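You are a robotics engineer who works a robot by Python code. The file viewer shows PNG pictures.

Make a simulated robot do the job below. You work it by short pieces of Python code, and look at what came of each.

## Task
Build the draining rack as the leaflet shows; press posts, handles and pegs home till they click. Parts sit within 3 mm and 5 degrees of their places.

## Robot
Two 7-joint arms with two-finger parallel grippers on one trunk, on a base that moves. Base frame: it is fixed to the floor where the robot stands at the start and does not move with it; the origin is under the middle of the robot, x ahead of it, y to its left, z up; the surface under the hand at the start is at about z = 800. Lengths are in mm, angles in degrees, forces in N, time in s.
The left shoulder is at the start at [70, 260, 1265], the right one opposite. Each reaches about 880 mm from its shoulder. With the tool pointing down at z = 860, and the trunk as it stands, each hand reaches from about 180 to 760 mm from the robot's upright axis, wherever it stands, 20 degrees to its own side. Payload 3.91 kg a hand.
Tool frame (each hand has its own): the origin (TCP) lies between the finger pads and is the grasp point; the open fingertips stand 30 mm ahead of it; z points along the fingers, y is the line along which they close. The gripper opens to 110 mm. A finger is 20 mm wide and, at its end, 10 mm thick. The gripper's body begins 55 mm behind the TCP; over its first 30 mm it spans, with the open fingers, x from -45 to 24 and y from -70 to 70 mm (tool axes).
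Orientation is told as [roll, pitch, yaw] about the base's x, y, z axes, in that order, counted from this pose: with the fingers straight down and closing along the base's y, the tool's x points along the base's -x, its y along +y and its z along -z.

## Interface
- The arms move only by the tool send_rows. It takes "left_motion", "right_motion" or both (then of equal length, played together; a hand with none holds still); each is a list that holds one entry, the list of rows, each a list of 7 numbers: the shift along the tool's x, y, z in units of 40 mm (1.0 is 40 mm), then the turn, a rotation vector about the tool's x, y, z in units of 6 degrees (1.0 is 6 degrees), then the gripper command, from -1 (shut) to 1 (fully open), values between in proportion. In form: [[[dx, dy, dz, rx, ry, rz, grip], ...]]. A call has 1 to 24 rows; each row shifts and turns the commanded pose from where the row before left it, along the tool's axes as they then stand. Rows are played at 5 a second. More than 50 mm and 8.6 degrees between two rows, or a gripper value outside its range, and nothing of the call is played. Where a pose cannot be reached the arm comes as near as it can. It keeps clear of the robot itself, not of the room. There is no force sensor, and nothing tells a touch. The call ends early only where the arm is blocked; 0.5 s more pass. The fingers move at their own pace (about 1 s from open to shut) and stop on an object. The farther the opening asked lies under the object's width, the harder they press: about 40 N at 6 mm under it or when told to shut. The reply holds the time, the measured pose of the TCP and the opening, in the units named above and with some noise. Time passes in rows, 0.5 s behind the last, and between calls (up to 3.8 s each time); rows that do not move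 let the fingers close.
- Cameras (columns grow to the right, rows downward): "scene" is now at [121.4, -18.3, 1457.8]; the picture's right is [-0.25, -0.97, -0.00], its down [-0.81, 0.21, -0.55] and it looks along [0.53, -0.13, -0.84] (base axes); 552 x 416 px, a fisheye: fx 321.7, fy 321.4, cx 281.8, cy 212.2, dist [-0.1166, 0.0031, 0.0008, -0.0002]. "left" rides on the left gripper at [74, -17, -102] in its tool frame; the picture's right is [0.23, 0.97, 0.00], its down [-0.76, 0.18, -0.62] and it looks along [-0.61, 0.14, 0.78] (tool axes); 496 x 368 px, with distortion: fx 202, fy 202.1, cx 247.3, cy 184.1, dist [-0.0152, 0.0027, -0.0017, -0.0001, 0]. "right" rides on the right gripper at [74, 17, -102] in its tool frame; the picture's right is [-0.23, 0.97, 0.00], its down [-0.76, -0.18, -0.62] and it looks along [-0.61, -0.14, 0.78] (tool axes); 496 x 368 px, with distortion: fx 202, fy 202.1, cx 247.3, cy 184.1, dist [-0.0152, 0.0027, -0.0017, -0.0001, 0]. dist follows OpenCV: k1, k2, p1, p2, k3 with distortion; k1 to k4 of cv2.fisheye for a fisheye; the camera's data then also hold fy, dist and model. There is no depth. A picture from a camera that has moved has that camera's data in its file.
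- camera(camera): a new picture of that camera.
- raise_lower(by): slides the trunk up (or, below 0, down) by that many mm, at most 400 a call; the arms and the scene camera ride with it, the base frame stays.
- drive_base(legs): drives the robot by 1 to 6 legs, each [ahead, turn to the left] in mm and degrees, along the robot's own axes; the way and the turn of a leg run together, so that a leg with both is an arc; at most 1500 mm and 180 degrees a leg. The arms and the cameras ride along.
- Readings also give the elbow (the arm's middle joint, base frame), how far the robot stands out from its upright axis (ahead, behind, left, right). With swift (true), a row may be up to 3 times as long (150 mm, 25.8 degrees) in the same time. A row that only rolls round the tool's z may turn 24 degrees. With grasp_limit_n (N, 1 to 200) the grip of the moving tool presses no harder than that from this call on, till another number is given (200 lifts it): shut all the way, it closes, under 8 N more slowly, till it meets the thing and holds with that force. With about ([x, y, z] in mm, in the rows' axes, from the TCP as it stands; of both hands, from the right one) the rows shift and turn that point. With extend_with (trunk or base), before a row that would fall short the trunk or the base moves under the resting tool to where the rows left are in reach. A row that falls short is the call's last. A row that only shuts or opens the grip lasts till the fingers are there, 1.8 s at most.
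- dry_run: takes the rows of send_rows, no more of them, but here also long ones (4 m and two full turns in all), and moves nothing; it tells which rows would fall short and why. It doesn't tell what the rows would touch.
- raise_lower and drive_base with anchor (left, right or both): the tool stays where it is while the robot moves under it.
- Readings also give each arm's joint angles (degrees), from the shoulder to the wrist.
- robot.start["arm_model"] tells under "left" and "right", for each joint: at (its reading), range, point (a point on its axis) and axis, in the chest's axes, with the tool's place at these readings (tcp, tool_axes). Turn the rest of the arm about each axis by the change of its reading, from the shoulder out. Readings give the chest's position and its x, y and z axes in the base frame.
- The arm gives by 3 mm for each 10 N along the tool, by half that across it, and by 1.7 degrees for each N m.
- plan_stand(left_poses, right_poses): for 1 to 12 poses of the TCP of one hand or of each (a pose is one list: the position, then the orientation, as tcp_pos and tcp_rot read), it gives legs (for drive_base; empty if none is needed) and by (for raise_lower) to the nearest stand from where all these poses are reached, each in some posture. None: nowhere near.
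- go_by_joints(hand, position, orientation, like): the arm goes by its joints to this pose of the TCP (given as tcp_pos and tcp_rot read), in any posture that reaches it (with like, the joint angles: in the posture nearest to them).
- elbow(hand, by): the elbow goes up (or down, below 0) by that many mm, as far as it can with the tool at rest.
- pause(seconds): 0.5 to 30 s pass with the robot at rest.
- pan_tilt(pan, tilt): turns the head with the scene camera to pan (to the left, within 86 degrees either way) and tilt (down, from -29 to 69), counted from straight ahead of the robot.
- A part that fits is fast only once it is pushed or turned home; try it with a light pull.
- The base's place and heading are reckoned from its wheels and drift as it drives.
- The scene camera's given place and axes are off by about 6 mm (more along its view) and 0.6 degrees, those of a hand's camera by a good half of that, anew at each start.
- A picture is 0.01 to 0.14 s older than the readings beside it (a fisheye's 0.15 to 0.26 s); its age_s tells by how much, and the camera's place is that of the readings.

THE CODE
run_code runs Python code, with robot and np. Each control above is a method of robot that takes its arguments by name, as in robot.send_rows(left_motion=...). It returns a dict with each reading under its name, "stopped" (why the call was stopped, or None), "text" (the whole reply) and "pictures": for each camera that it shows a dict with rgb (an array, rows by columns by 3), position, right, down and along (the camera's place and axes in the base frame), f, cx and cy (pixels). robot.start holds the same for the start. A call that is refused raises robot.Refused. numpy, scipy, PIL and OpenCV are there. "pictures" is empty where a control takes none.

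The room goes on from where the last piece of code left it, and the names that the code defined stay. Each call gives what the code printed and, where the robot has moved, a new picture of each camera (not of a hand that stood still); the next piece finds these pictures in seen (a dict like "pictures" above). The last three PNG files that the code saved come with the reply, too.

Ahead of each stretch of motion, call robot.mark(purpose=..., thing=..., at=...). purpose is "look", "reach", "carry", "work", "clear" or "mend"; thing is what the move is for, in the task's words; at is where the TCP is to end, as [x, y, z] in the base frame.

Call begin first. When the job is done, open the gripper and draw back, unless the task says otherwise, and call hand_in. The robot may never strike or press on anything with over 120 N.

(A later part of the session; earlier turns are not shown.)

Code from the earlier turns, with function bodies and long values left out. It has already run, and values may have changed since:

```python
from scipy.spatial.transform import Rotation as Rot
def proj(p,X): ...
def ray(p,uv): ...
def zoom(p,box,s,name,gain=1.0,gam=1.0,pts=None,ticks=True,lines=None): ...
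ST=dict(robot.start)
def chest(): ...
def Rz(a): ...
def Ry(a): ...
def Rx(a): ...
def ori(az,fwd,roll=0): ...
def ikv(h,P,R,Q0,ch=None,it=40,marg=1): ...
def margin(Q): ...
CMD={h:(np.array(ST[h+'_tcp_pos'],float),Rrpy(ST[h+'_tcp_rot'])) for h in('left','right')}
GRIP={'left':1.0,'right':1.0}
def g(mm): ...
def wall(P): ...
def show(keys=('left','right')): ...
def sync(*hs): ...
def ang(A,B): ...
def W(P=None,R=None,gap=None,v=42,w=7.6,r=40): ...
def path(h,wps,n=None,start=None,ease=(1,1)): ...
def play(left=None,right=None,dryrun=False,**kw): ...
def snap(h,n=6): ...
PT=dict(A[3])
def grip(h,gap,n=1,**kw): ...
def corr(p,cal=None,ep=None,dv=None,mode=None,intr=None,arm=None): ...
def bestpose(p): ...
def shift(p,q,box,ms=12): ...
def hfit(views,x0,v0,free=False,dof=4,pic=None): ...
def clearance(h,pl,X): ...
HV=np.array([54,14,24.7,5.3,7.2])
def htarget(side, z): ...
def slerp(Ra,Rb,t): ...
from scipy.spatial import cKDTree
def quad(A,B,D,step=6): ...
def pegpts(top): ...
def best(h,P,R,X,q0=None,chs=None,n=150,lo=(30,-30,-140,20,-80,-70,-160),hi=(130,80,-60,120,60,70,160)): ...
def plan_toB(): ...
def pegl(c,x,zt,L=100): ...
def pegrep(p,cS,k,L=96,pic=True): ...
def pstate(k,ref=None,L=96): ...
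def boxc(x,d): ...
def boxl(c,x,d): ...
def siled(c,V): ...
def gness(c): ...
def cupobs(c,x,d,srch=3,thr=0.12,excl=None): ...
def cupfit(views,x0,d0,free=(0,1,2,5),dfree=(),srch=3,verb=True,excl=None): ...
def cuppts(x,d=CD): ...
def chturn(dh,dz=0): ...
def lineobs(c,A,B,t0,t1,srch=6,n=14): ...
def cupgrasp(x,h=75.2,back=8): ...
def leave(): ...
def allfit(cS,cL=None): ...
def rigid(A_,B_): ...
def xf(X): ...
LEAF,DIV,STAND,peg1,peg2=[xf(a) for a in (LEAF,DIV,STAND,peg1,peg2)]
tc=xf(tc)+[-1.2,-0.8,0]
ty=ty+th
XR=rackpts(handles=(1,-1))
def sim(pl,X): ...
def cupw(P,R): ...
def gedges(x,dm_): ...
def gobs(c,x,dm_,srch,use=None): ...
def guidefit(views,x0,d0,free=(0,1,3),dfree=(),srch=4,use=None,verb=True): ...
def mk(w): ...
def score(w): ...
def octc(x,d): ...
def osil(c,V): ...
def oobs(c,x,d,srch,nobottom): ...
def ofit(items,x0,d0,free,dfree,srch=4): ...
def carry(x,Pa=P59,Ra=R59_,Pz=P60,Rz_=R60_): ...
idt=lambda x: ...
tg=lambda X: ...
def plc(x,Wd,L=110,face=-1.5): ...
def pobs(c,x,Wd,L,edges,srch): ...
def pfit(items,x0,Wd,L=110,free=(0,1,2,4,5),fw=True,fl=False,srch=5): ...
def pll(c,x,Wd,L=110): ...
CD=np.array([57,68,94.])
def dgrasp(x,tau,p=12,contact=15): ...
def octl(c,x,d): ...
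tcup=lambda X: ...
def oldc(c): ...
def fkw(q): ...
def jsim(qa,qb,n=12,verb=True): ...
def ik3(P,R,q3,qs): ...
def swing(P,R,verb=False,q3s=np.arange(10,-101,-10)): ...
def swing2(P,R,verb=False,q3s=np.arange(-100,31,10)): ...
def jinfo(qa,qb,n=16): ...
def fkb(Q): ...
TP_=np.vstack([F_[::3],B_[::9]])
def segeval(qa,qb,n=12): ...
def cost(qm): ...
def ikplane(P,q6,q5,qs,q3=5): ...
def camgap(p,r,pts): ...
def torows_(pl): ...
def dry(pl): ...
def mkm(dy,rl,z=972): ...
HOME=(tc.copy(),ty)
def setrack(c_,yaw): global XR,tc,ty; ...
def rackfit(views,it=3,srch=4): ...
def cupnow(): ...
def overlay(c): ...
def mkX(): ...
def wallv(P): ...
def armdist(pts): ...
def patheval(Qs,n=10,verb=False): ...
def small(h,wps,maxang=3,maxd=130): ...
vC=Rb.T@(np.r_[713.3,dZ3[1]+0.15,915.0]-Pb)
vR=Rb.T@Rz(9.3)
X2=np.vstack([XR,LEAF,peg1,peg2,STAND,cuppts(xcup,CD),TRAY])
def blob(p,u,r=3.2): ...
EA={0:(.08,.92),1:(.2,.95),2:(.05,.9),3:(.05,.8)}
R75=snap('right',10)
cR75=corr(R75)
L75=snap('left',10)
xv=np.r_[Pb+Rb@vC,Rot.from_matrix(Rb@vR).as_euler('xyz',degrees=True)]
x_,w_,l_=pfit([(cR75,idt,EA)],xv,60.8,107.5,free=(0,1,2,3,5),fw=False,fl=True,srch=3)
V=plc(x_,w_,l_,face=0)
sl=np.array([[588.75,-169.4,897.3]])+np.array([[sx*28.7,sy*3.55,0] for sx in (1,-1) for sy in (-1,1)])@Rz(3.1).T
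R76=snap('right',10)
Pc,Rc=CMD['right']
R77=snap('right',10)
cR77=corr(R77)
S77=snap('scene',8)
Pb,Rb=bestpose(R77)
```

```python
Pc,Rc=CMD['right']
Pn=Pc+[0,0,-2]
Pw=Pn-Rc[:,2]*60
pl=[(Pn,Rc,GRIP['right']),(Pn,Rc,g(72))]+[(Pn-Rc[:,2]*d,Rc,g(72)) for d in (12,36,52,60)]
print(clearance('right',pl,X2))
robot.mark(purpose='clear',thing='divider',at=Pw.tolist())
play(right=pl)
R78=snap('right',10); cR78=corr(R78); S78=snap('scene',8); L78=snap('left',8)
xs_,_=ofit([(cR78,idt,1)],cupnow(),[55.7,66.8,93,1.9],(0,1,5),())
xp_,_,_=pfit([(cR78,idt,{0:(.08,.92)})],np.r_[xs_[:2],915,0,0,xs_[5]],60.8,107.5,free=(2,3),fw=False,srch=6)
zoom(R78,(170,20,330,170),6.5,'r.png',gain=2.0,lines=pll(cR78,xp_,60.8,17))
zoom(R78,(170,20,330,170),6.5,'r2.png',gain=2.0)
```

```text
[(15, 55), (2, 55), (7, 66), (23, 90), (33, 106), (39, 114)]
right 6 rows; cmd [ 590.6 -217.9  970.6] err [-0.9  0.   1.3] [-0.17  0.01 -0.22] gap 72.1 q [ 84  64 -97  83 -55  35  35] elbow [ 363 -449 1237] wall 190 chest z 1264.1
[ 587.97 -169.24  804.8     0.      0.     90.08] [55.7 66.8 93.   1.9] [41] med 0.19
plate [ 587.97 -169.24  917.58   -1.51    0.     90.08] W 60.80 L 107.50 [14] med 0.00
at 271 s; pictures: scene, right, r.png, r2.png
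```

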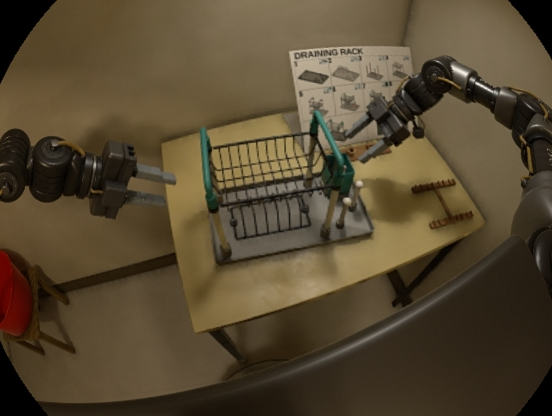

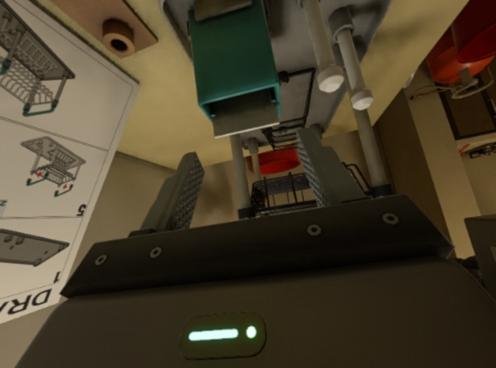

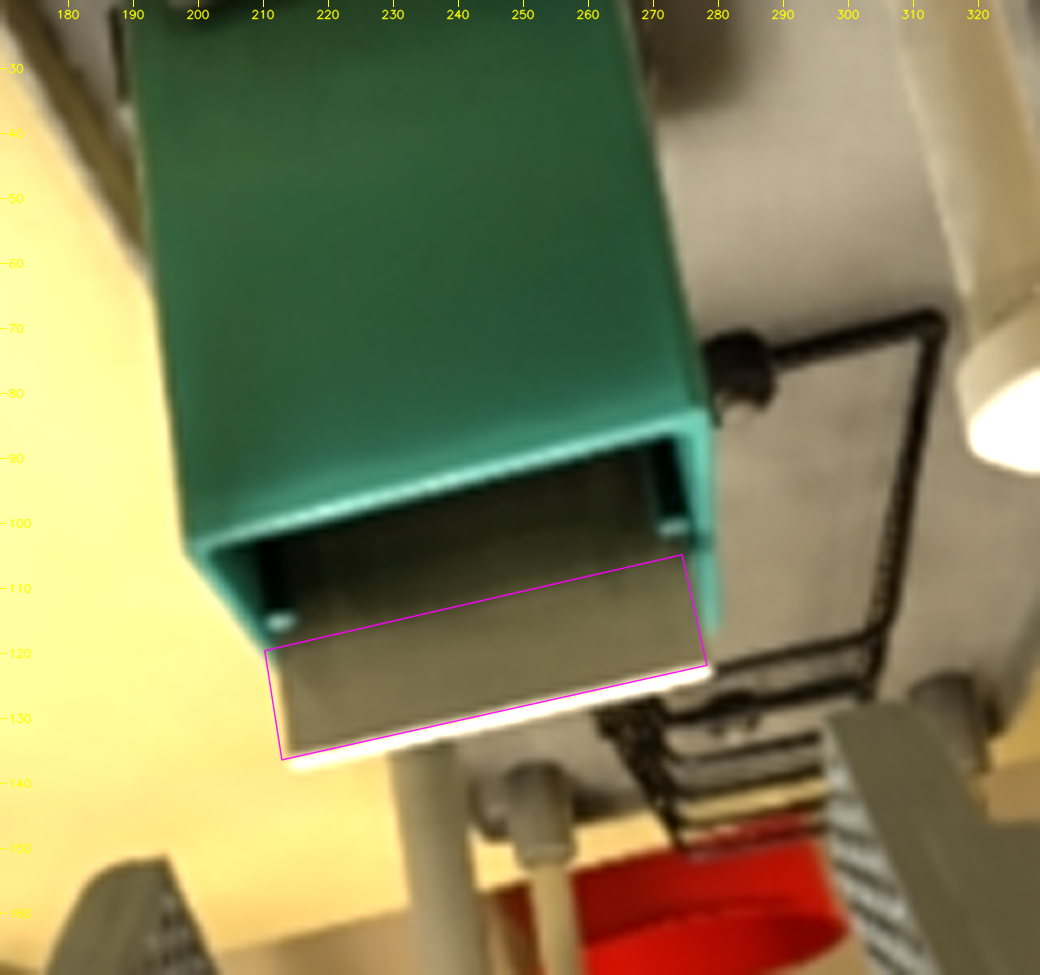

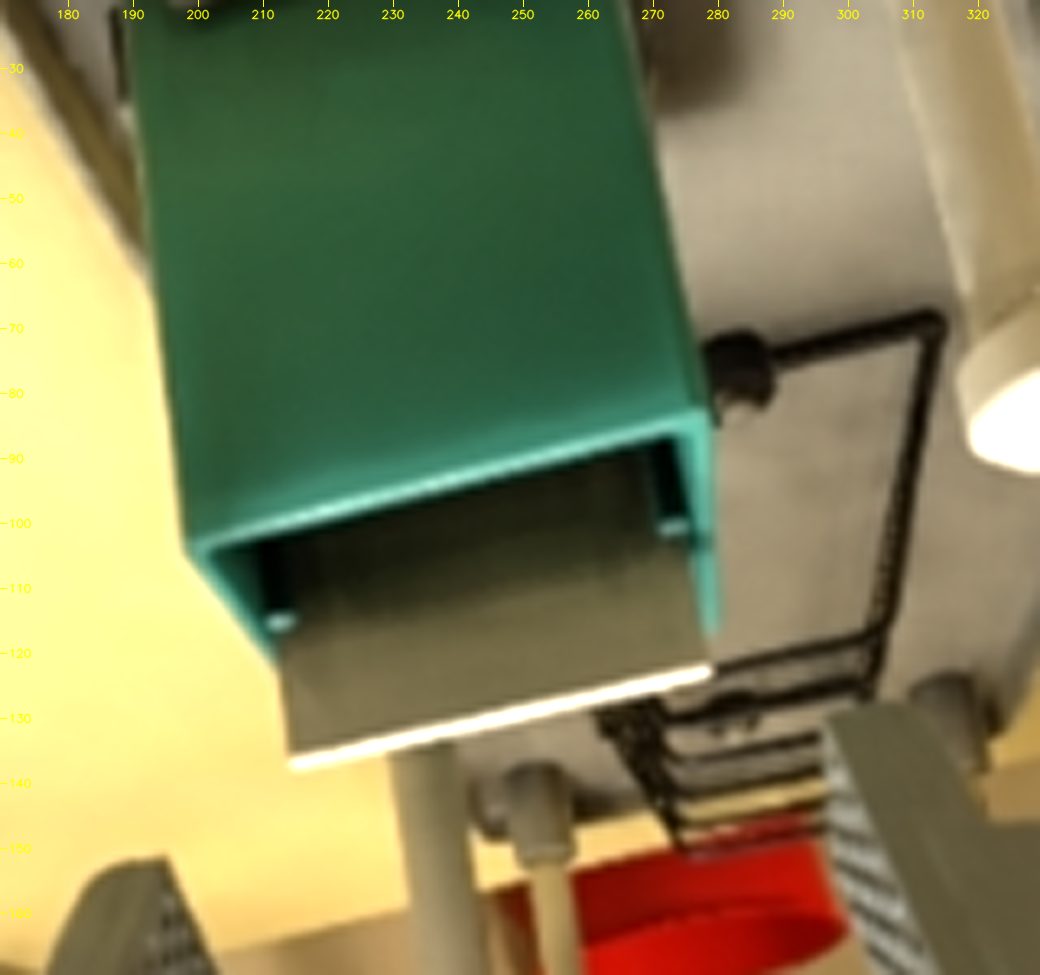

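```python
def onplane(c,u,P0_,n_):
    d=np.ravel(ray(c,u)) if not isinstance(ray(c,u),tuple) else np.ravel(ray(c,u)[-1]);t_=(P0_-c['position'])@n_/(d@n_);return c['position']+t_*d
n_=Rz(3.2)@[0,1,0];S0_=np.array([588.3,-168.9,897.3])
for nm,p,c,rbs,tops in (('held',R77,cR77,((283.6,124.7),),((210,174.9),(288,159.3))),('let go',R78,cR78,((212.8,115.3),(273.3,100.7)),((216,137.2),(276,123.2)))):
    print(nm,'ribs z',[onplane(c,blob(p,u_,2.3),S0_-3.55*n_,n_)[2].round(1) for u_ in rbs],'top z',[onplane(c,u_,S0_,n_)[2].round(1) for u_ in tops])
cS78,cL78=corr(S78),corr(L78)
rackfit([(cS78,('NL','NR','FR')),(cL78,('NL',)),(cR78,('NR',))])
print('home',HOME)
DIV=np.vstack([quad(*plc(np.r_[cupnow()[:2],917,0,0,ty+90],60.8,face=f_)[[0,1,3]],4) for f_ in (-1.5,1.5)])
X1=mkX();trX=cKDTree(X1)
def barpt(side,c_=None,yaw=None,z=1054.0):
    c_=tc if c_ is None else c_;yaw=ty if yaw is None else yaw
    return np.r_[(c_+Rz(yaw)@[0,side*115,0])[:2],z]
qL=np.array(ST['left_joint angles'],float)
for tl in (48,35,20):
    for nm,c_,yaw in (('now',tc,ty),('home',HOME[0],HOME[1])):
        R=Rz(yaw)@Rx(-tl)@ori(0,0,180);P=barpt(1,c_,yaw,1052)
        q,e,pts=ikv('left',P,R,qL[None],chest());print('left',tl,nm,P.round(),q.round(),e.round(1),margin(q).round(),'elbow',pts[0,3].round())
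qR=np.array(ST['right_joint angles'],float)
for tl in (0,20,35):
  for rl in (180,0):
    for nm,c_,yaw in (('now',tc,ty),('home',HOME[0],HOME[1])):
        R=Rz(yaw)@Rx(tl)@ori(0,0,rl);P=barpt(-1,c_,yaw,1052)
        print('right',tl,rl,nm,'turn',round(ang(R,CMD['right'][1])),best('right',P,R,X1,hi=(130,80,-60,120,60,70,170)))
```

```text
held ribs z [np.float64(898.0)] top z [np.float64(921.3), np.float64(920.9)]
let go ribs z [np.float64(897.8), np.float64(897.5)] top z [np.float64(918.2), np.float64(917.5)]
rack [524.97   8.72 839.58] 3.302997355452668 n 12 med 0.12
home (array([ 462.85, -117.84,  839.58]), np.float64(9.16289699997763))
left 48 now [ 518.  124. 1052.] [[  94.   16. -105.   90.  -31.   22.  -15.]] [0.] [39.] elbow [ 340.  492. 1284.]
left 48 home [ 445.   -4. 1052.] [[  93.    4. -102.  102.  -30.   -2.    3.]] [0.] [27.] elbow [ 365.  416. 1280.]
left 35 now [ 518.  124. 1052.] [[ 101.   10. -108.   88.  -40.   21.  -11.]] [0.] [33.] elbow [ 350.  453. 1324.]
left 35 home [ 445.   -4. 1052.] [[ 100.   -3. -103.   97.  -40.    3.   11.]] [0.] [20.] elbow [ 367.  369. 1326.]
left 20 now [ 518.  124. 1052.] [[ 106.    1. -111.   83.  -50.   23.   -9.]] [0.] [24.] elbow [ 357.  393. 1361.]
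left 20 home [ 445.   -4. 1052.] [[ 107.  -12. -105.   89.  -51.   13.   14.]] [0.] [11.] elbow [ 359.  306. 1362.]
right 0 180 now turn 97 m20 [ 119   35 -127  111  -64   16  -10] elbow [ 430. -304. 1406.] wall 323 arm [321, 222, 144]
right 0 180 home turn 103 m13 [ 127   56 -133  122  -71   11  -26] elbow [ 359. -423. 1387.] wall 216 arm [356, 247, 179]
right 0 0 now turn 97 m5 [ 109   40 -109  109  -79   11  167] elbow [ 440. -322. 1355.] wall 303 arm [297, 223, 144]
right 0 0 home turn 92 m13 [ 127   56 -132  122  -71   11  154] elbow [ 359. -423. 1386.] wall 215 arm [356, 247, 179]
right 20 180 now turn 92 m28 [ 114   51 -119  111  -56   17  -18] elbow [ 401. -389. 1355.] wall 243 arm [328, 221, 144]
right 20 180 home turn 97 m19 [ 124   69 -127  117  -65   21  -39] elbow [ 314. -478. 1338.] wall 168 arm [363, 276, 211]
right 20 0 now turn 92 m13 [102  53 -99 110 -69  14 159] elbow [ 406. -396. 1310.] wall 235 arm [310, 222, 144]
right 20 0 home turn 87 m19 [ 125   69 -128  117  -64   21  141] elbow [ 314. -477. 1340.] wall 169 arm [363, 276, 211]
right 35 180 now turn 90 m34 [ 104   60 -109  110  -50   21  -25] elbow [ 375. -433. 1307.] wall 203 arm [330, 219, 143]
right 35 180 home turn 95 m25 [ 118   76 -122  111  -59   31  -46] elbow [ 289. -500. 1304.] wall 151 arm [365, 291, 230]
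right 35 0 now turn 90 m20 [ 88  61 -85 109 -63  18 152] elbow [ 377. -435. 1259.] wall 201 arm [313, 220, 143]
right 35 0 home turn 86 m24 [ 117   76 -121  111  -60   31  134] elbow [ 289. -500. 1303.] wall 151 arm [365, 291, 230]
at 271 s; pictures: none, as the robot has not moved
```

```python
TL=24
Rh0=Rz(ty)@Rx(TL)@ori(0,0,180);Ph0=barpt(-1,z=1051.8)-Rh0[:,2]*2
Pc,Rc=CMD['right']
pl=path('right',[W([565,-200,1060],slerp(Rc,Rh0,0.55),45,r=40,w=7.5),W(Ph0-Rh0[:,2]*66+[3,-8,0],slerp(Rc,Rh0,0.96),34,r=14,w=7.5),W(Ph0-Rh0[:,2]*48,Rh0,34,v=20)])
sim(pl,X1);print(dry(pl))
Rh1=Rz(HOME[1])@Rx(TL)@ori(0,0,180);Ph1_=barpt(-1,HOME[0],HOME[1],1051.8)-Rh1[:,2]*2
pl2=path('right',[W(Ph0,Rh0,34),W(Ph1_,Rh1,34,v=30)],start=pl[-1])
q=np.array(ST['right_joint angles'],float)[None]
for p in pl+pl2: q,e,pts=ikv('right',p[0],p[1],q,chest())
print('at home',q.round(),margin(q),pts[0,3].round(),wall(pts[0,3]))
print(dry(pl+pl2))
```

```text
[ 589. -217.  976.] [ -2. -41.  97.] (42, 115) [[ 85.  63. -98.  82. -55.  36.  31.]] [0.] elbow [ 364. -447. 1242.] [317, 243, 200] 192
[ 586. -215.  986.] [ -6. -40. 104.] (49, 110) [[ 87.  63. -99.  83. -57.  36.  27.]] [0.] elbow [ 364. -446. 1249.] [319, 245, 199] 192
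[ 583. -212.  998.] [-10. -38. 113.] (59, 104) [[  90.   63. -100.   85.  -59.   35.   21.]] [0.] elbow [ 365. -446. 1258.] [321, 248, 199] 192
[ 579. -210. 1011.] [-14. -36. 121.] (67, 100) [[  93.   63. -101.   86.  -61.   35.   16.]] [0.] elbow [ 366. -445. 1267.] [324, 252, 200] 192
[ 576. -207. 1023.] [-17. -33. 129.] (63, 99) [[  95.   63. -102.   88.  -63.   34.   10.]] [0.] elbow [ 366. -445. 1276.] [326, 257, 201] 193
[ 572. -204. 1036.] [-20. -30. 136.] (60, 102) [[  98.   63. -103.   90.  -65.   34.    5.]] [0.] elbow [ 366. -444. 1285.] [329, 261, 203] 194
[ 568. -200. 1048.] [-22. -26. 143.] (53, 106) [[ 100.   63. -103.   92.  -66.   33.    0.]] [0.] elbow [ 366. -443. 1293.] [331, 266, 205] 195
[ 563. -194. 1059.] [-24. -22. 149.] (46, 110) [[ 103.   62. -104.   94.  -67.   32.   -4.]] [0.] elbow [ 367. -442. 1301.] [333, 270, 206] 196
[ 559. -186. 1070.] [-25. -19. 155.] (40, 113) [[ 105.   62. -104.   96.  -68.   31.   -8.]] [0.] elbow [ 367. -440. 1309.] [334, 273, 207] 197
[ 554. -177. 1081.] [-25. -15. 161.] (36, 116) [[ 106.   61. -104.   99.  -69.   29.  -12.]] [0.] elbow [ 369. -438. 1316.] [336, 276, 208] 200
[ 548. -166. 1091.] [-26. -11. 167.] (36, 119) [[ 108.   61. -103.  102.  -69.   28.  -15.]] [0.] elbow [ 370. -435. 1323.] [336, 279, 208] 203
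[ 543. -155. 1101.] [-25.  -7. 173.] (39, 123) [[ 110.   60. -103.  105.  -70.   27.  -18.]] [0.] elbow [ 372. -431. 1331.] [337, 283, 210] 206
[ 538. -144. 1109.] [-25.  -3. 179.] (42, 126) [[ 111.   59. -103.  107.  -70.   25.  -21.]] [0.] elbow [ 375. -426. 1337.] [337, 285, 212] 210
[ 534. -131. 1103.] [ -24.   -1. -178.] (34, 115) [[ 110.   58. -103.  109.  -68.   23.  -23.]] [0.] elbow [ 380. -421. 1337.] [335, 275, 200] 214
[ 533. -126. 1097.] [ -24.    0. -177.] (28, 108) [[ 110.   57. -103.  110.  -68.   22.  -23.]] [0.] elbow [ 382. -419. 1335.] [333, 268, 193] 216
15 rows: every row is in reach
at home [[ 109.   73. -107.  115.  -72.   22.  -42.]] [12.42] [ 308. -489. 1301.] 158.79114064868753
22 rows: every row is in reach
at 271 s; pictures: scene
```

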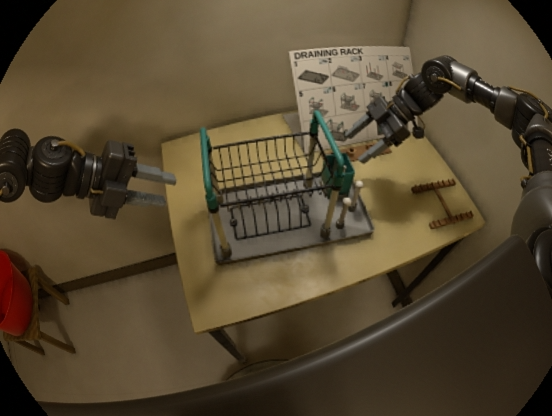

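```python
TL=32
Rh0=Rz(ty)@Rx(TL)@ori(0,0,180);Ph0=barpt(-1,z=1051.8)-Rh0[:,2]*2
pl=path('right',[W([562,-205,1055],slerp(Rc,Rh0,0.55),45,r=40,w=7.5),W(Ph0-Rh0[:,2]*68+[3,-8,-3],slerp(Rc,Rh0,0.96),34,r=14,w=7.5),W(Ph0-Rh0[:,2]*48,Rh0,34,v=20)])
cl_=clearance('right',pl,X1);d_=dry(pl);print(np.min(cl_,0),d_)
assert np.min(cl_)>20 and 'every row' in d_
robot.mark(purpose='mend',thing='draining rack',at=Ph0.tolist())
play(right=pl)
R79=snap('right',8);cR79=corr(R79);S79=snap('scene',6)
C_,R_2=htarget(-1,997.8)
xh,_=hfit([cR79],np.r_[C_,0,0,ty-90],HV,pic='h.png')
print('model',C_,ty-90)
zoom(R79,(0,0,496,368),2,'r.png',gain=1.5)
```

```text
[ 27 104] 15 rows: every row is in reach
right 15 rows; cmd [ 533.1 -132.5 1094.2] err [ 0.8  0.1 -0.9] [ 0.  -0.  -0.1] gap 35.0 q [ 106   62 -101  110  -62   25  -26] elbow [ 364 -443 1312] wall 196 chest z 1263.7
handle [ 533.71 -109.31 1000.34    0.      0.    -86.85] [54.  14.  24.7  5.3  7.2] rms 0.209
model [ 531.59 -106.09  997.8 ] -86.69700264454733
at 274 s; pictures: scene, right, h.png, r.png
```

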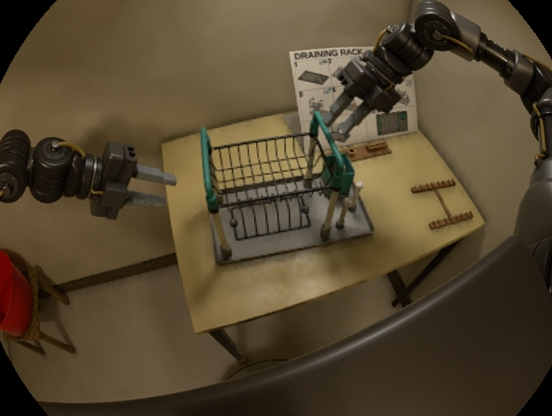

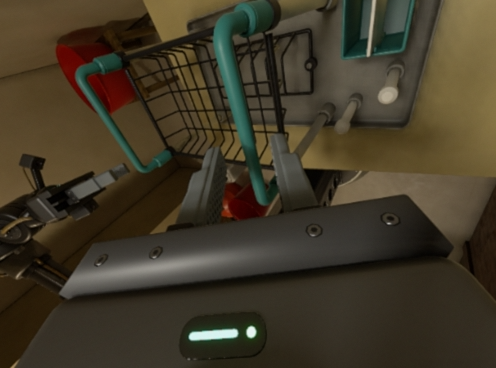

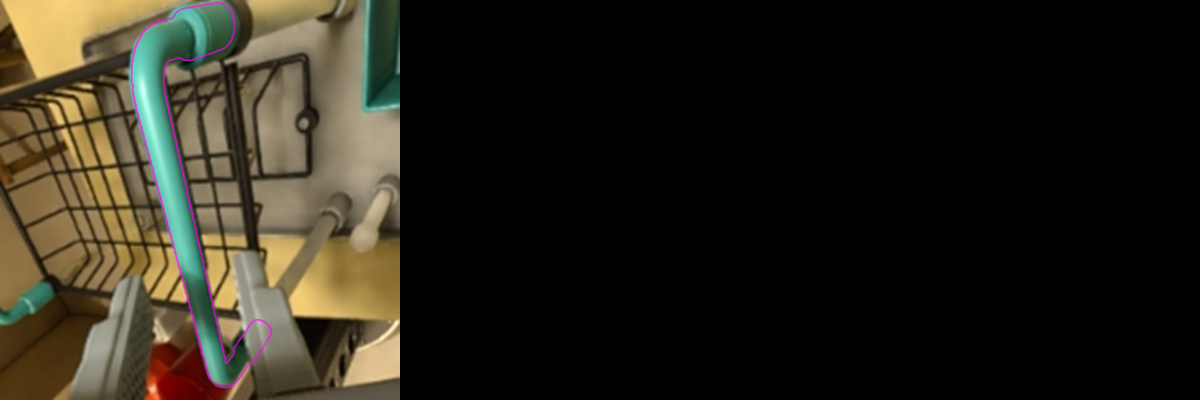

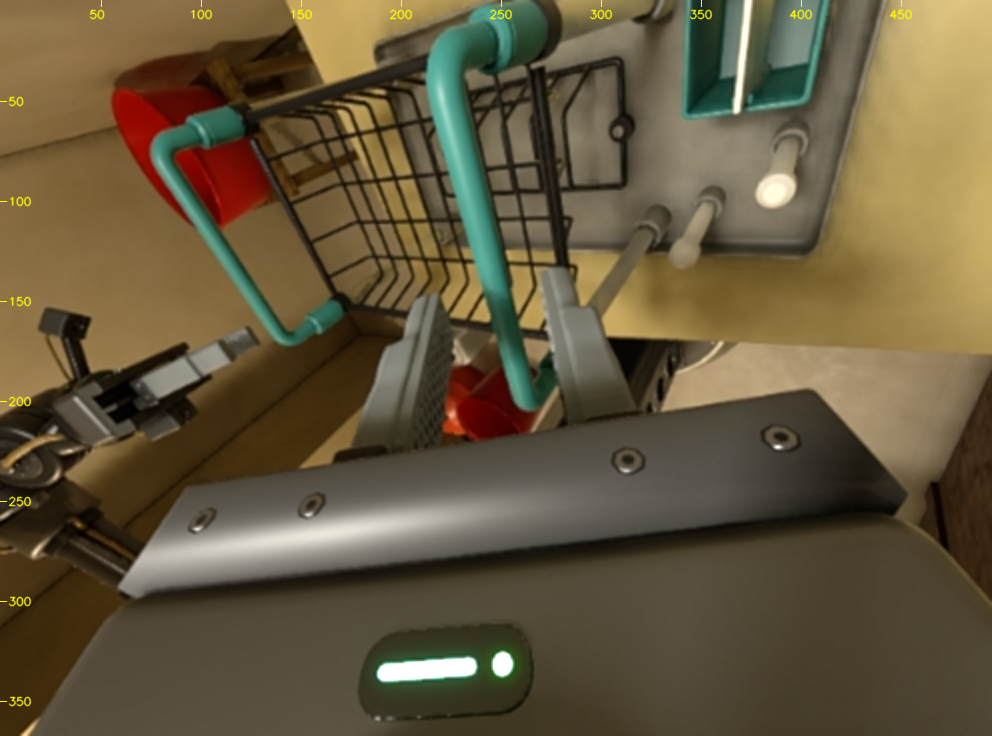

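```python
lat=Rz(ty)@[0,np.cos(np.radians(TL)),np.sin(np.radians(TL))]
Ph0=barpt(-1,z=1051.8)-Rh0[:,2]*2-1.0*lat
robot.mark(purpose='mend',thing='draining rack',at=Ph0.tolist())
small('right',[W(Ph0,Rh0,34,v=20)])
grip('right',0,grasp_limit_n=200)
assert 8<ST['right_finger_gap']<13
Pc,Rc=CMD['right']
dyaw=HOME[1]-ty
Pend=HOME[0]+Rz(dyaw)@(Pc-tc)+[0,0,1.0]
pl=path('right',[W(Pend,Rz(dyaw)@Rc,v=12)])
q=np.array(ST['right_joint angles'],float)[None]
for p in pl: q,e,pts=ikv('right',p[0],p[1],q,chest())
d_=dry(pl);print(Pend,q.round(),margin(q),pts[0,3].round(),d_)
assert 'every row' in d_ and margin(q)[0]>12
robot.mark(purpose='mend',thing='draining rack',at=Pend.tolist())
play(right=pl)
S80=snap('scene',8);cS80=corr(S80);R80=snap('right',8);cR80=corr(R80);L80=snap('left',8);cL80=corr(L80)
setrack(HOME[0][:2],HOME[1])
zoom(S80,(240,100,450,300),5,'s.png',gain=1.5,lines=overlay(cS80))
zoom(R80,(0,0,496,220),2.3,'r.png',gain=1.5,lines=overlay(cR80))
```

```text
right 5 rows; cmd [ 531.7 -108.  1053. ] err [-0.6 -1.5 -1.3] [-0.01  0.1  -0.1 ] gap 35.0 q [ 100   60 -101  110  -57   19  -25] elbow [ 381 -430 1292] wall 205 chest z 1263.7
right gap 10.5 tcp [531.4, -109.0, 1051.9] [-32.0, -0.1, -176.8] err [-0.3 -1.  -1.1] None
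[ 481.47 -233.25 1053.97] [[ 105.   76. -104.  111.  -68.   28.  -46.]] [16.34] [ 294. -499. 1288.] 13 rows: every row is in reach
right 13 rows; cmd [ 481.5 -233.3 1054. ] err [1.6 0.8 0.7] [ 0.15 -0.28 -0.26] gap 10.5 q [ 106   77 -104  112  -67   28  -45] elbow [ 290 -502 1286] wall 149 chest z 1260.1
at 279 s; pictures: scene, right, s.png, r.png
```

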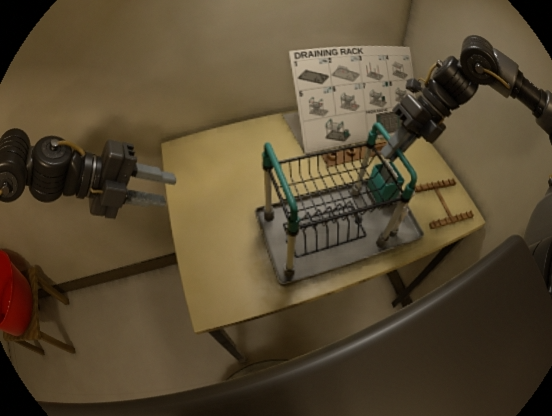

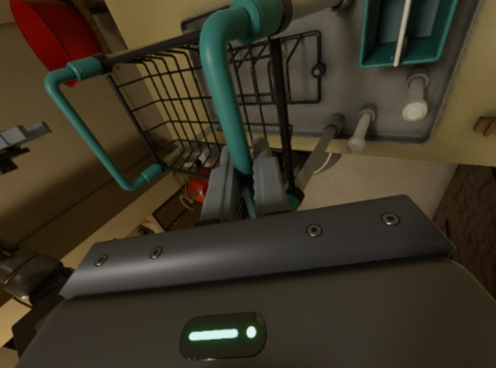

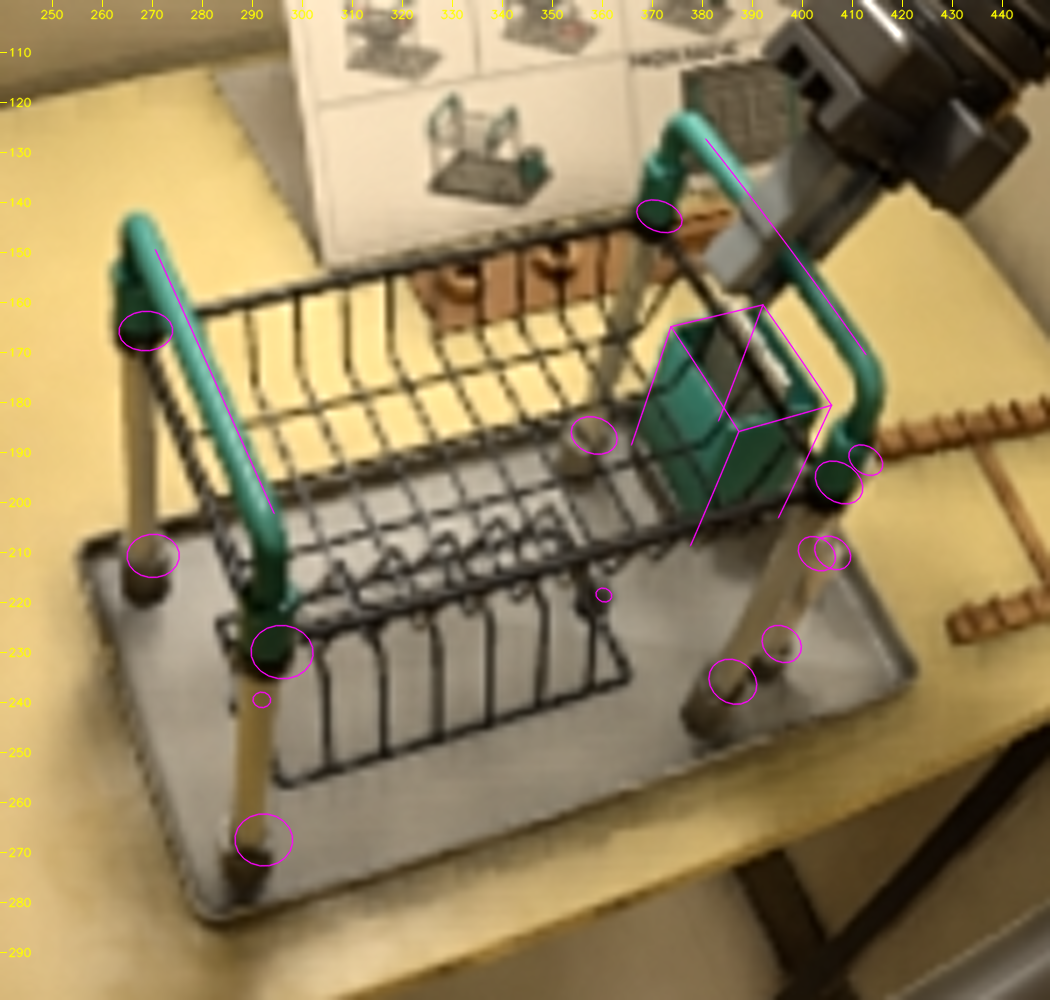

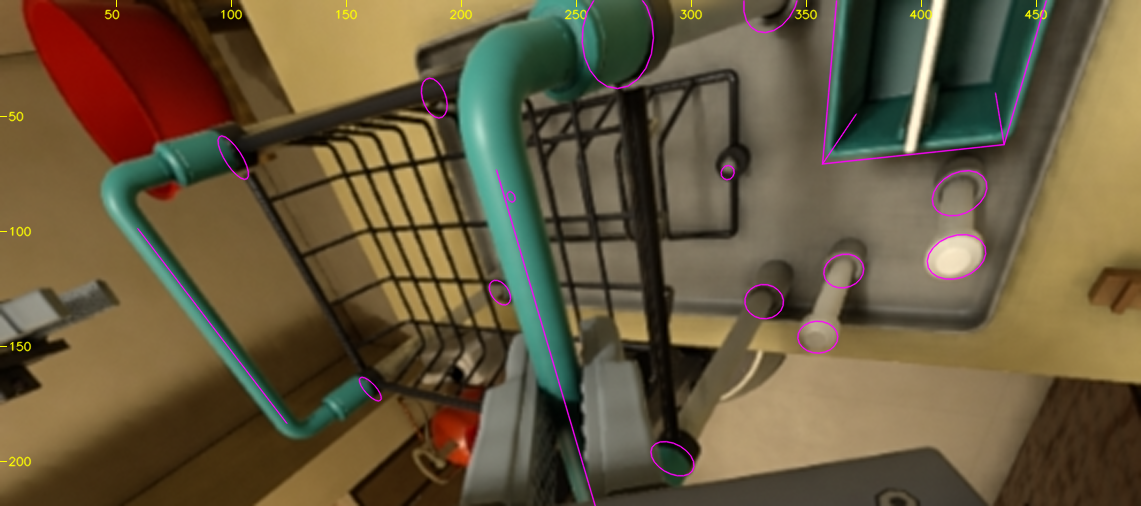

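```python
rackfit([(cS80,('NL','NR','FL')),(cL80,('NL','FL'))])
print('off home',(tc-HOME[0]).round(1),round(ty-HOME[1],2))
peg1=pegpts(np.r_[PT['g1'][:2],908.5]);peg2=pegpts(np.r_[PT['g2'][:2],908.5])
X3=np.vstack([XR,LEAF,peg1,peg2,cuppts(cupnow(),CD)])
Pc,Rc=CMD['right'];Pn=Pc+[0,0,-1]
st=(Pn,Rc,g(36))
Pw=Pn-Rc[:,2]*95+[25,-12,-8]
pl=[st]+path('right',[W(Pn-Rc[:,2]*55,Rc,50,v=26,r=20),W(Pw,Rc,110,v=26)],start=st)
sim(pl,X3);print(dry(pl))
```

```text
rack [ 464.37 -113.81  839.58] 8.777054338845032 n 15 med 0.5
off home [ 1.5  4.  -0. ] -0.39
[ 481. -233. 1053.] [ -32.    0. -171.] (15, 62) [[ 106.   76. -105.  112.  -68.   28.  -46.]] [0.] elbow [ 294. -500. 1286.] [277, 220, 147] 150
[ 482. -238. 1061.] [ -32.    0. -171.] (17, 71) [[ 107.   77. -104.  111.  -69.   29.  -46.]] [0.] elbow [ 292. -501. 1288.] [278, 228, 157] 149
[ 484. -248. 1077.] [ -32.    0. -171.] (20, 90) [[ 109.   77. -103.  110.  -73.   31.  -48.]] [0.] elbow [ 289. -503. 1292.] [281, 246, 176] 148
[ 488. -261. 1096.] [ -32.    0. -171.] (37, 114) [[ 112.   77. -103.  107.  -77.   34.  -51.]] [0.] elbow [ 287. -503. 1297.] [283, 268, 199] 148
[ 499. -276. 1111.] [ -32.    0. -171.] (57, 135) [[ 114.   76. -103.  102.  -82.   35.  -55.]] [0.] elbow [ 292. -500. 1304.] [283, 288, 220] 150
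[ 509. -289. 1121.] [ -32.    0. -171.] (73, 150) [[ 119.   74. -108.   97.  -83.   37.  -59.]] [0.] elbow [ 296. -495. 1315.] [286, 301, 236] 154
[ 514. -295. 1126.] [ -32.    0. -171.] (81, 158) [[ 123.   73. -113.   95.  -83.   39.  -61.]] [0.] elbow [ 298. -493. 1324.] [288, 308, 244] 156
7 rows: every row is in reach
at 279 s; pictures: scene
```

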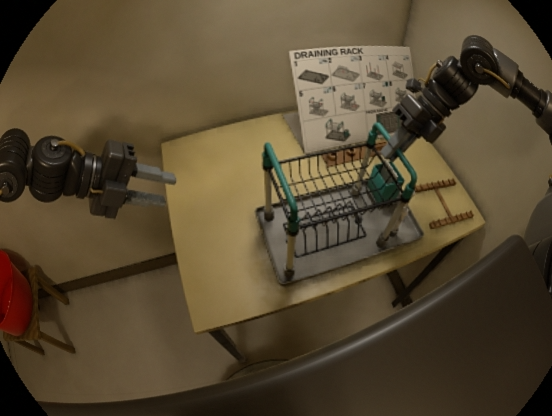

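```python
Rw_=Rz(ty)@Rx(14)@Rz(-ty)@Rc
Pw=np.array([492,-308,1112.])
pl=[st]+path('right',[W(Pn-Rc[:,2]*50,slerp(Rc,Rw_,0.4),46,v=26,r=20),W(Pw,Rw_,110,v=26)],start=st)
sim(pl,X3);d_=dry(pl);print(d_)
q=np.array(ST['right_joint angles'],float)[None];mm=[]
for p in pl: q,e,pts=ikv('right',p[0],p[1],q,chest());mm.append(margin(q)[0])
tw=min(wallv(TP_@p[1].T+p[0]).min() for p in pl);print(min(mm),tw)
assert 'every row' in d_ and min(mm)>9 and tw>35
sync('left')
pll_=[(CMD['left'][0],CMD['left'][1],GRIP['left']+(1-GRIP['left'])*t_) for t_ in np.linspace(0,1,len(pl))]
robot.mark(purpose='clear',thing='draining rack',at=Pw.tolist())
play(left=pll_,right=pl)
S81=snap('scene',10);cS81=corr(S81);R81=snap('right',10);cR81=corr(R81);L81=snap('left',10);cL81=corr(L81)
rackfit([(cS81,('NL','NR','FL')),(cL81,('NL','FL')),(cR81,('NR','FR'))])
print('off home',(tc-HOME[0]).round(1),round(ty-HOME[1],2))
zoom(S81,(240,100,490,300),4.4,'s.png',gain=1.5)
zoom(R81,(60,0,460,240),2.8,'r.png',gain=1.5,lines=overlay(cR81))
zoom(L81,(170,0,400,200),4.5,'l.png',gain=2.0)
```

```text
[ 481. -233. 1053.] [ -32.    0. -171.] (15, 62) [[ 106.   76. -105.  112.  -68.   28.  -46.]] [0.] elbow [ 294. -500. 1286.] [277, 220, 147] 150
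[ 482. -238. 1061.] [ -33.    0. -171.] (17, 71) [[ 107.   77. -104.  111.  -69.   30.  -47.]] [0.] elbow [ 291. -502. 1286.] [279, 228, 156] 148
[ 484. -248. 1076.] [ -35.    0. -171.] (20, 89) [[ 108.   78. -103.  109.  -71.   33.  -49.]] [0.] elbow [ 284. -505. 1288.] [282, 244, 174] 146
[ 486. -262. 1093.] [ -38.    0. -171.] (37, 111) [[ 110.   79. -103.  105.  -74.   38.  -53.]] [0.] elbow [ 277. -509. 1289.] [285, 264, 197] 143
[ 489. -282. 1103.] [ -42.    0. -171.] (58, 132) [[ 111.   80. -103.  100.  -77.   42.  -59.]] [0.] elbow [ 271. -512. 1288.] [287, 281, 218] 141
[ 491. -299. 1109.] [ -45.    0. -171.] (75, 149) [[ 112.   80. -104.   95.  -80.   46.  -65.]] [0.] elbow [ 269. -513. 1288.] [287, 294, 234] 140
[ 492. -308. 1112.] [ -46.    0. -171.] (85, 157) [[ 112.   80. -104.   93.  -81.   48.  -68.]] [0.] elbow [ 270. -513. 1288.] [288, 300, 243] 141
7 rows: every row is in reach
2.732988837823342 67.72536290540758
Traceback (most recent call last):
  File "code204", line 8, in <module>
    assert 'every row' in d_ and min(mm)>9 and tw>35
           ^^^^^^^^^^^^^^^^^^^^^^^^^^^^^^^^^^^^^^^^^
AssertionError
at 279 s; pictures: scene
```

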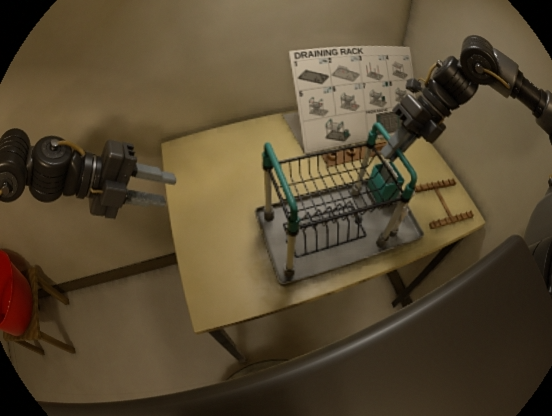

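```python
for pit,rx in ((-12,0),(-18,0),(-18,6),(-24,4)):
    Rw_=Rz(ty)@Ry(pit)@Rx(rx)@Rz(-ty)@Rc
    Pw=np.array([494,-296,1120.])
    pl=[st]+path('right',[W(Pn-Rc[:,2]*50,slerp(Rc,Rw_,0.4),46,v=26,r=20),W(Pw,Rw_,110,v=26)],start=st)
    q=np.array(ST['right_joint angles'],float)[None];mm=[];ww=[]
    for p in pl: q,e,pts=ikv('right',p[0],p[1],q,chest());mm.append(margin(q)[0]);ww.append(min(wall(a) for a in pts[0,2:]))
    tw=min(wallv(TP_@p[1].T+p[0]).min() for p in pl)
    print(pit,rx,q.round(),round(min(mm)),round(min(ww)),round(tw),clearance('right',pl,X3))
```

```text
-12 0 [[ 116.   84. -100.  108.  -78.   30.  -59.]] 6 134 127 [(15, 62), (16, 70), (18, 86), (31, 105), (50, 123), (65, 137), (73, 143)]
-18 0 [[115.  88. -99. 112. -73.  27. -59.]] 11 129 127 [(15, 62), (16, 70), (18, 85), (30, 104), (49, 120), (64, 132), (72, 138)]
-18 6 [[ 114.   89. -100.  109.  -70.   32.  -62.]] 13 128 105 [(15, 62), (16, 70), (18, 85), (32, 104), (52, 121), (70, 134), (78, 141)]
-24 4 [[114.  92. -99. 113. -66.  28. -63.]] 15 125 113 [(15, 62), (16, 70), (18, 85), (33, 104), (52, 119), (67, 129), (75, 135)]
at 279 s; pictures: none, as the robot has not moved
```

```python
import inspect
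Pc,Rc=CMD['right']; Pn=Pc+np.array([0,0,-1.]); st=(Pn,Rc,g(36))
Rw_=Rz(ty)@Ry(-18)@Rx(6)@Rz(-ty)@Rc
Pw=np.array([494,-296,1120.])
pl=[st]+path('right',[W(Pn-Rc[:,2]*50,slerp(Rc,Rw_,0.4),46,v=26,r=20),W(Pw,Rw_,110,v=26)],start=st)
print(len(pl))
for p in pl: print(np.round(p[0],1), np.round(ori(p[1]),1), round(p[2],2))
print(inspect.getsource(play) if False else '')
try:
    print(dry(pl))
except Exception as e:
    print('err',e)
print(CMD['left'][0], GRIP)
```

```text
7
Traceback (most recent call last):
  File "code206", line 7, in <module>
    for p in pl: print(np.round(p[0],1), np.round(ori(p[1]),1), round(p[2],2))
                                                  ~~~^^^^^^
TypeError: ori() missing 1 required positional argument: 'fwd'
at 279 s; pictures: none, as the robot has not moved
```

```python
for p in pl: print(np.round(p[0],1), np.round(p[1][:,2],2), round(p[2],2))
try:
    print(dry(pl))
except Exception as e:
    print('err',e)
print(CMD['left'][0], GRIP)
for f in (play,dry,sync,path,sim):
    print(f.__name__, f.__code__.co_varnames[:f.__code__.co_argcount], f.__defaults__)
```

```text
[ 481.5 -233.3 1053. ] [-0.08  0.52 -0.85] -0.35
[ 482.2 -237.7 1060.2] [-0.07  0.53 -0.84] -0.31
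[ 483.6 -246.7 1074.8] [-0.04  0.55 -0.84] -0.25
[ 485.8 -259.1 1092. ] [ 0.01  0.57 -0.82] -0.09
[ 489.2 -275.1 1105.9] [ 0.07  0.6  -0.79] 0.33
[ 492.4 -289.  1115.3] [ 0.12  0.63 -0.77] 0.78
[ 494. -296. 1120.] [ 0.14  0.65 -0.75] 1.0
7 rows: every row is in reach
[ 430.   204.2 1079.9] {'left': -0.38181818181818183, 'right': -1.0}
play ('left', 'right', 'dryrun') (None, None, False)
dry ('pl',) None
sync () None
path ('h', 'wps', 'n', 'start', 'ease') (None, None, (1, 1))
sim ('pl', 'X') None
at 279 s; pictures: scene
```

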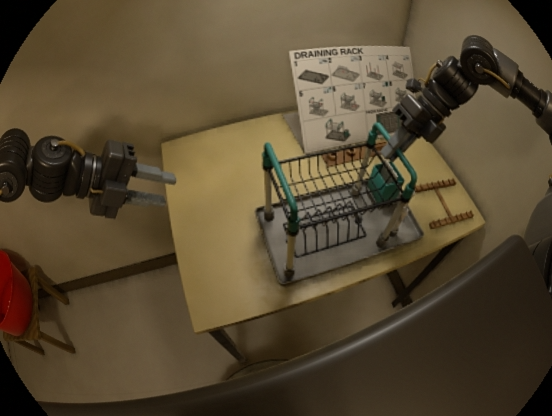

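```python
plr=[(Pn,Rc,-1.0)]+pl
PL,RL=CMD['left']
g0=GRIP['left']
gl=[g0,g0]+list(np.linspace(g0,1,len(plr)-1)[1:])
pll=[(PL.copy(),RL.copy(),float(x)) for x in gl]
print(len(plr),len(pll))
robot.mark(purpose='clear',thing='draining rack',at=[float(x) for x in Pw])
r=play(left=pll,right=plr)
try:
    show()
except Exception as e:
    print('show err',e)
print(r['stopped'] if isinstance(r,dict) else r)
print(r['text'][:1500] if isinstance(r,dict) else '')
```

```text
8 8
left 8 rows; cmd [ 430.   204.2 1079.9] err [ 0.   0.  -0.4] [-0.16  0.15  0.01] gap 110.1 q [  98   36 -102  119  -32    5    7] elbow [ 264  601 1298] wall 1242 chest z 1260.1
right 8 rows; cmd [ 494. -296. 1120.] err [ 0.2 -0.6 -0.5] [-0.06 -0.07  0.1 ] gap 110.1 q [112  89 -98 109 -70  32 -62] elbow [ 222 -533 1272] wall 128 chest z 1260.1
t 281.6 stopped None base [-17.4, 63.4, 12.2] chest [-19.3, 66.7, 1260.1]
  left [430.0, 204.2, 1079.5] [47.5, -6.5, -159.1] gap 110.1 q [97.7, 36.1, -102.5, 119.2, -32.2, 4.6, 6.8] elbow [264.5, 601.1, 1298.0] wall 1242
  right [494.2, -296.6, 1119.5] [-37.8, 18.1, -170.7] gap 110.1 q [111.6, 88.6, -97.7, 108.8, -69.9, 32.4, -62.4] elbow [221.6, -533.1, 1271.5] wall 128
None
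time_s: 281.6
left_tcp_pos: [430.0, 204.2, 1079.5]
left_tcp_rot: [47.5, -6.5, -159.1]
left_finger_gap: 110.1
left_joint angles: [97.7, 36.1, -102.5, 119.2, -32.2, 4.6, 6.8]
left_elbow: [264.5, 601.1, 1298.0]
right_tcp_pos: [494.2, -296.6, 1119.5]
right_tcp_rot: [-37.8, 18.1, -170.7]
right_finger_gap: 110.1
right_joint angles: [111.6, 88.6, -97.7, 108.8, -69.9, 32.4, -62.4]
right_elbow: [221.6, -533.1, 1271.5]
left joints allow a turn about the tool's z of: [180.0, -170.0]
right joints allow a turn about the tool's z of: [230.0, -110.0]
trunk travel left (down, up): [-774.0, 166.0]
robot x, y, heading: [-17.4, 63.4, 12.2]
stands out: [561.0, 284.0, 530.0, 702.0]
chest position: [-19.3, 66.7, 1260.1]
chest axes: [[0.9773, 0.2118, -0.0002], [-0.2118, 0.9773, 0.0001], [0.0002, 0.0, 1.0]]
head pan, tilt: [-22.1, 55.9]
at 282 s; pictures: scene, right, left
```

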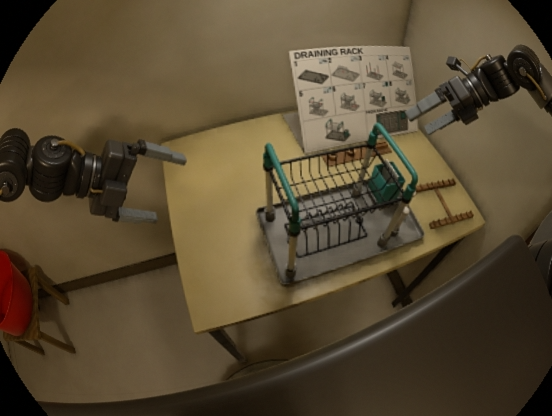

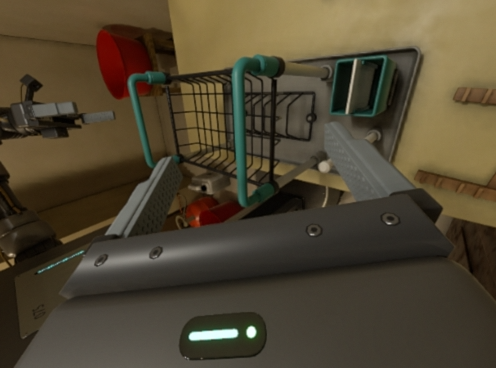

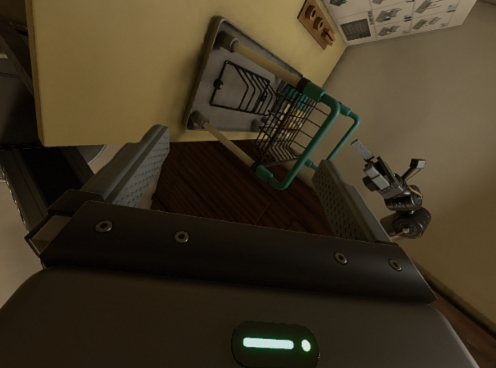

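```python
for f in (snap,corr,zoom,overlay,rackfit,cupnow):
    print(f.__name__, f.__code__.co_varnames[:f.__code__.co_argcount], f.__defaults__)
from PIL import Image
def avg(cam,n=6):
    ims=[]
    for i in range(n):
        p=robot.camera(camera=cam)['pictures'][cam]
        ims.append(p['rgb'].astype(float))
    return np.mean(ims,0),p
def big(a,box,s,name,gam=0.7):
    x0,y0,x1,y1=box
    b=(np.clip(a[y0:y1,x0:x1]/255,0,1)**gam*255).astype(np.uint8)
    Image.fromarray(b).resize(((x1-x0)*s,(y1-y0)*s),Image.LANCZOS).save(name)
aS,_=avg('scene'); aR,_=avg('right'); aL,_=avg('left')
big(aS,(240,35,490,300),4,'finS.png')
big(aR,(120,25,440,215),4,'finR.png')
big(aL,(170,0,400,200),5,'finL.png')
```

```text
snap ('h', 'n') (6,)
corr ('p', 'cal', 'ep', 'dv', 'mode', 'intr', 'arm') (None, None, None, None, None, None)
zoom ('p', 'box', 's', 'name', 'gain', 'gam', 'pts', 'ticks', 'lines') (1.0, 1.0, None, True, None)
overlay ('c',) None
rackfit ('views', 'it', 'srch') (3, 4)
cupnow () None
at 282 s; pictures: finS.png, finR.png, finL.png
```

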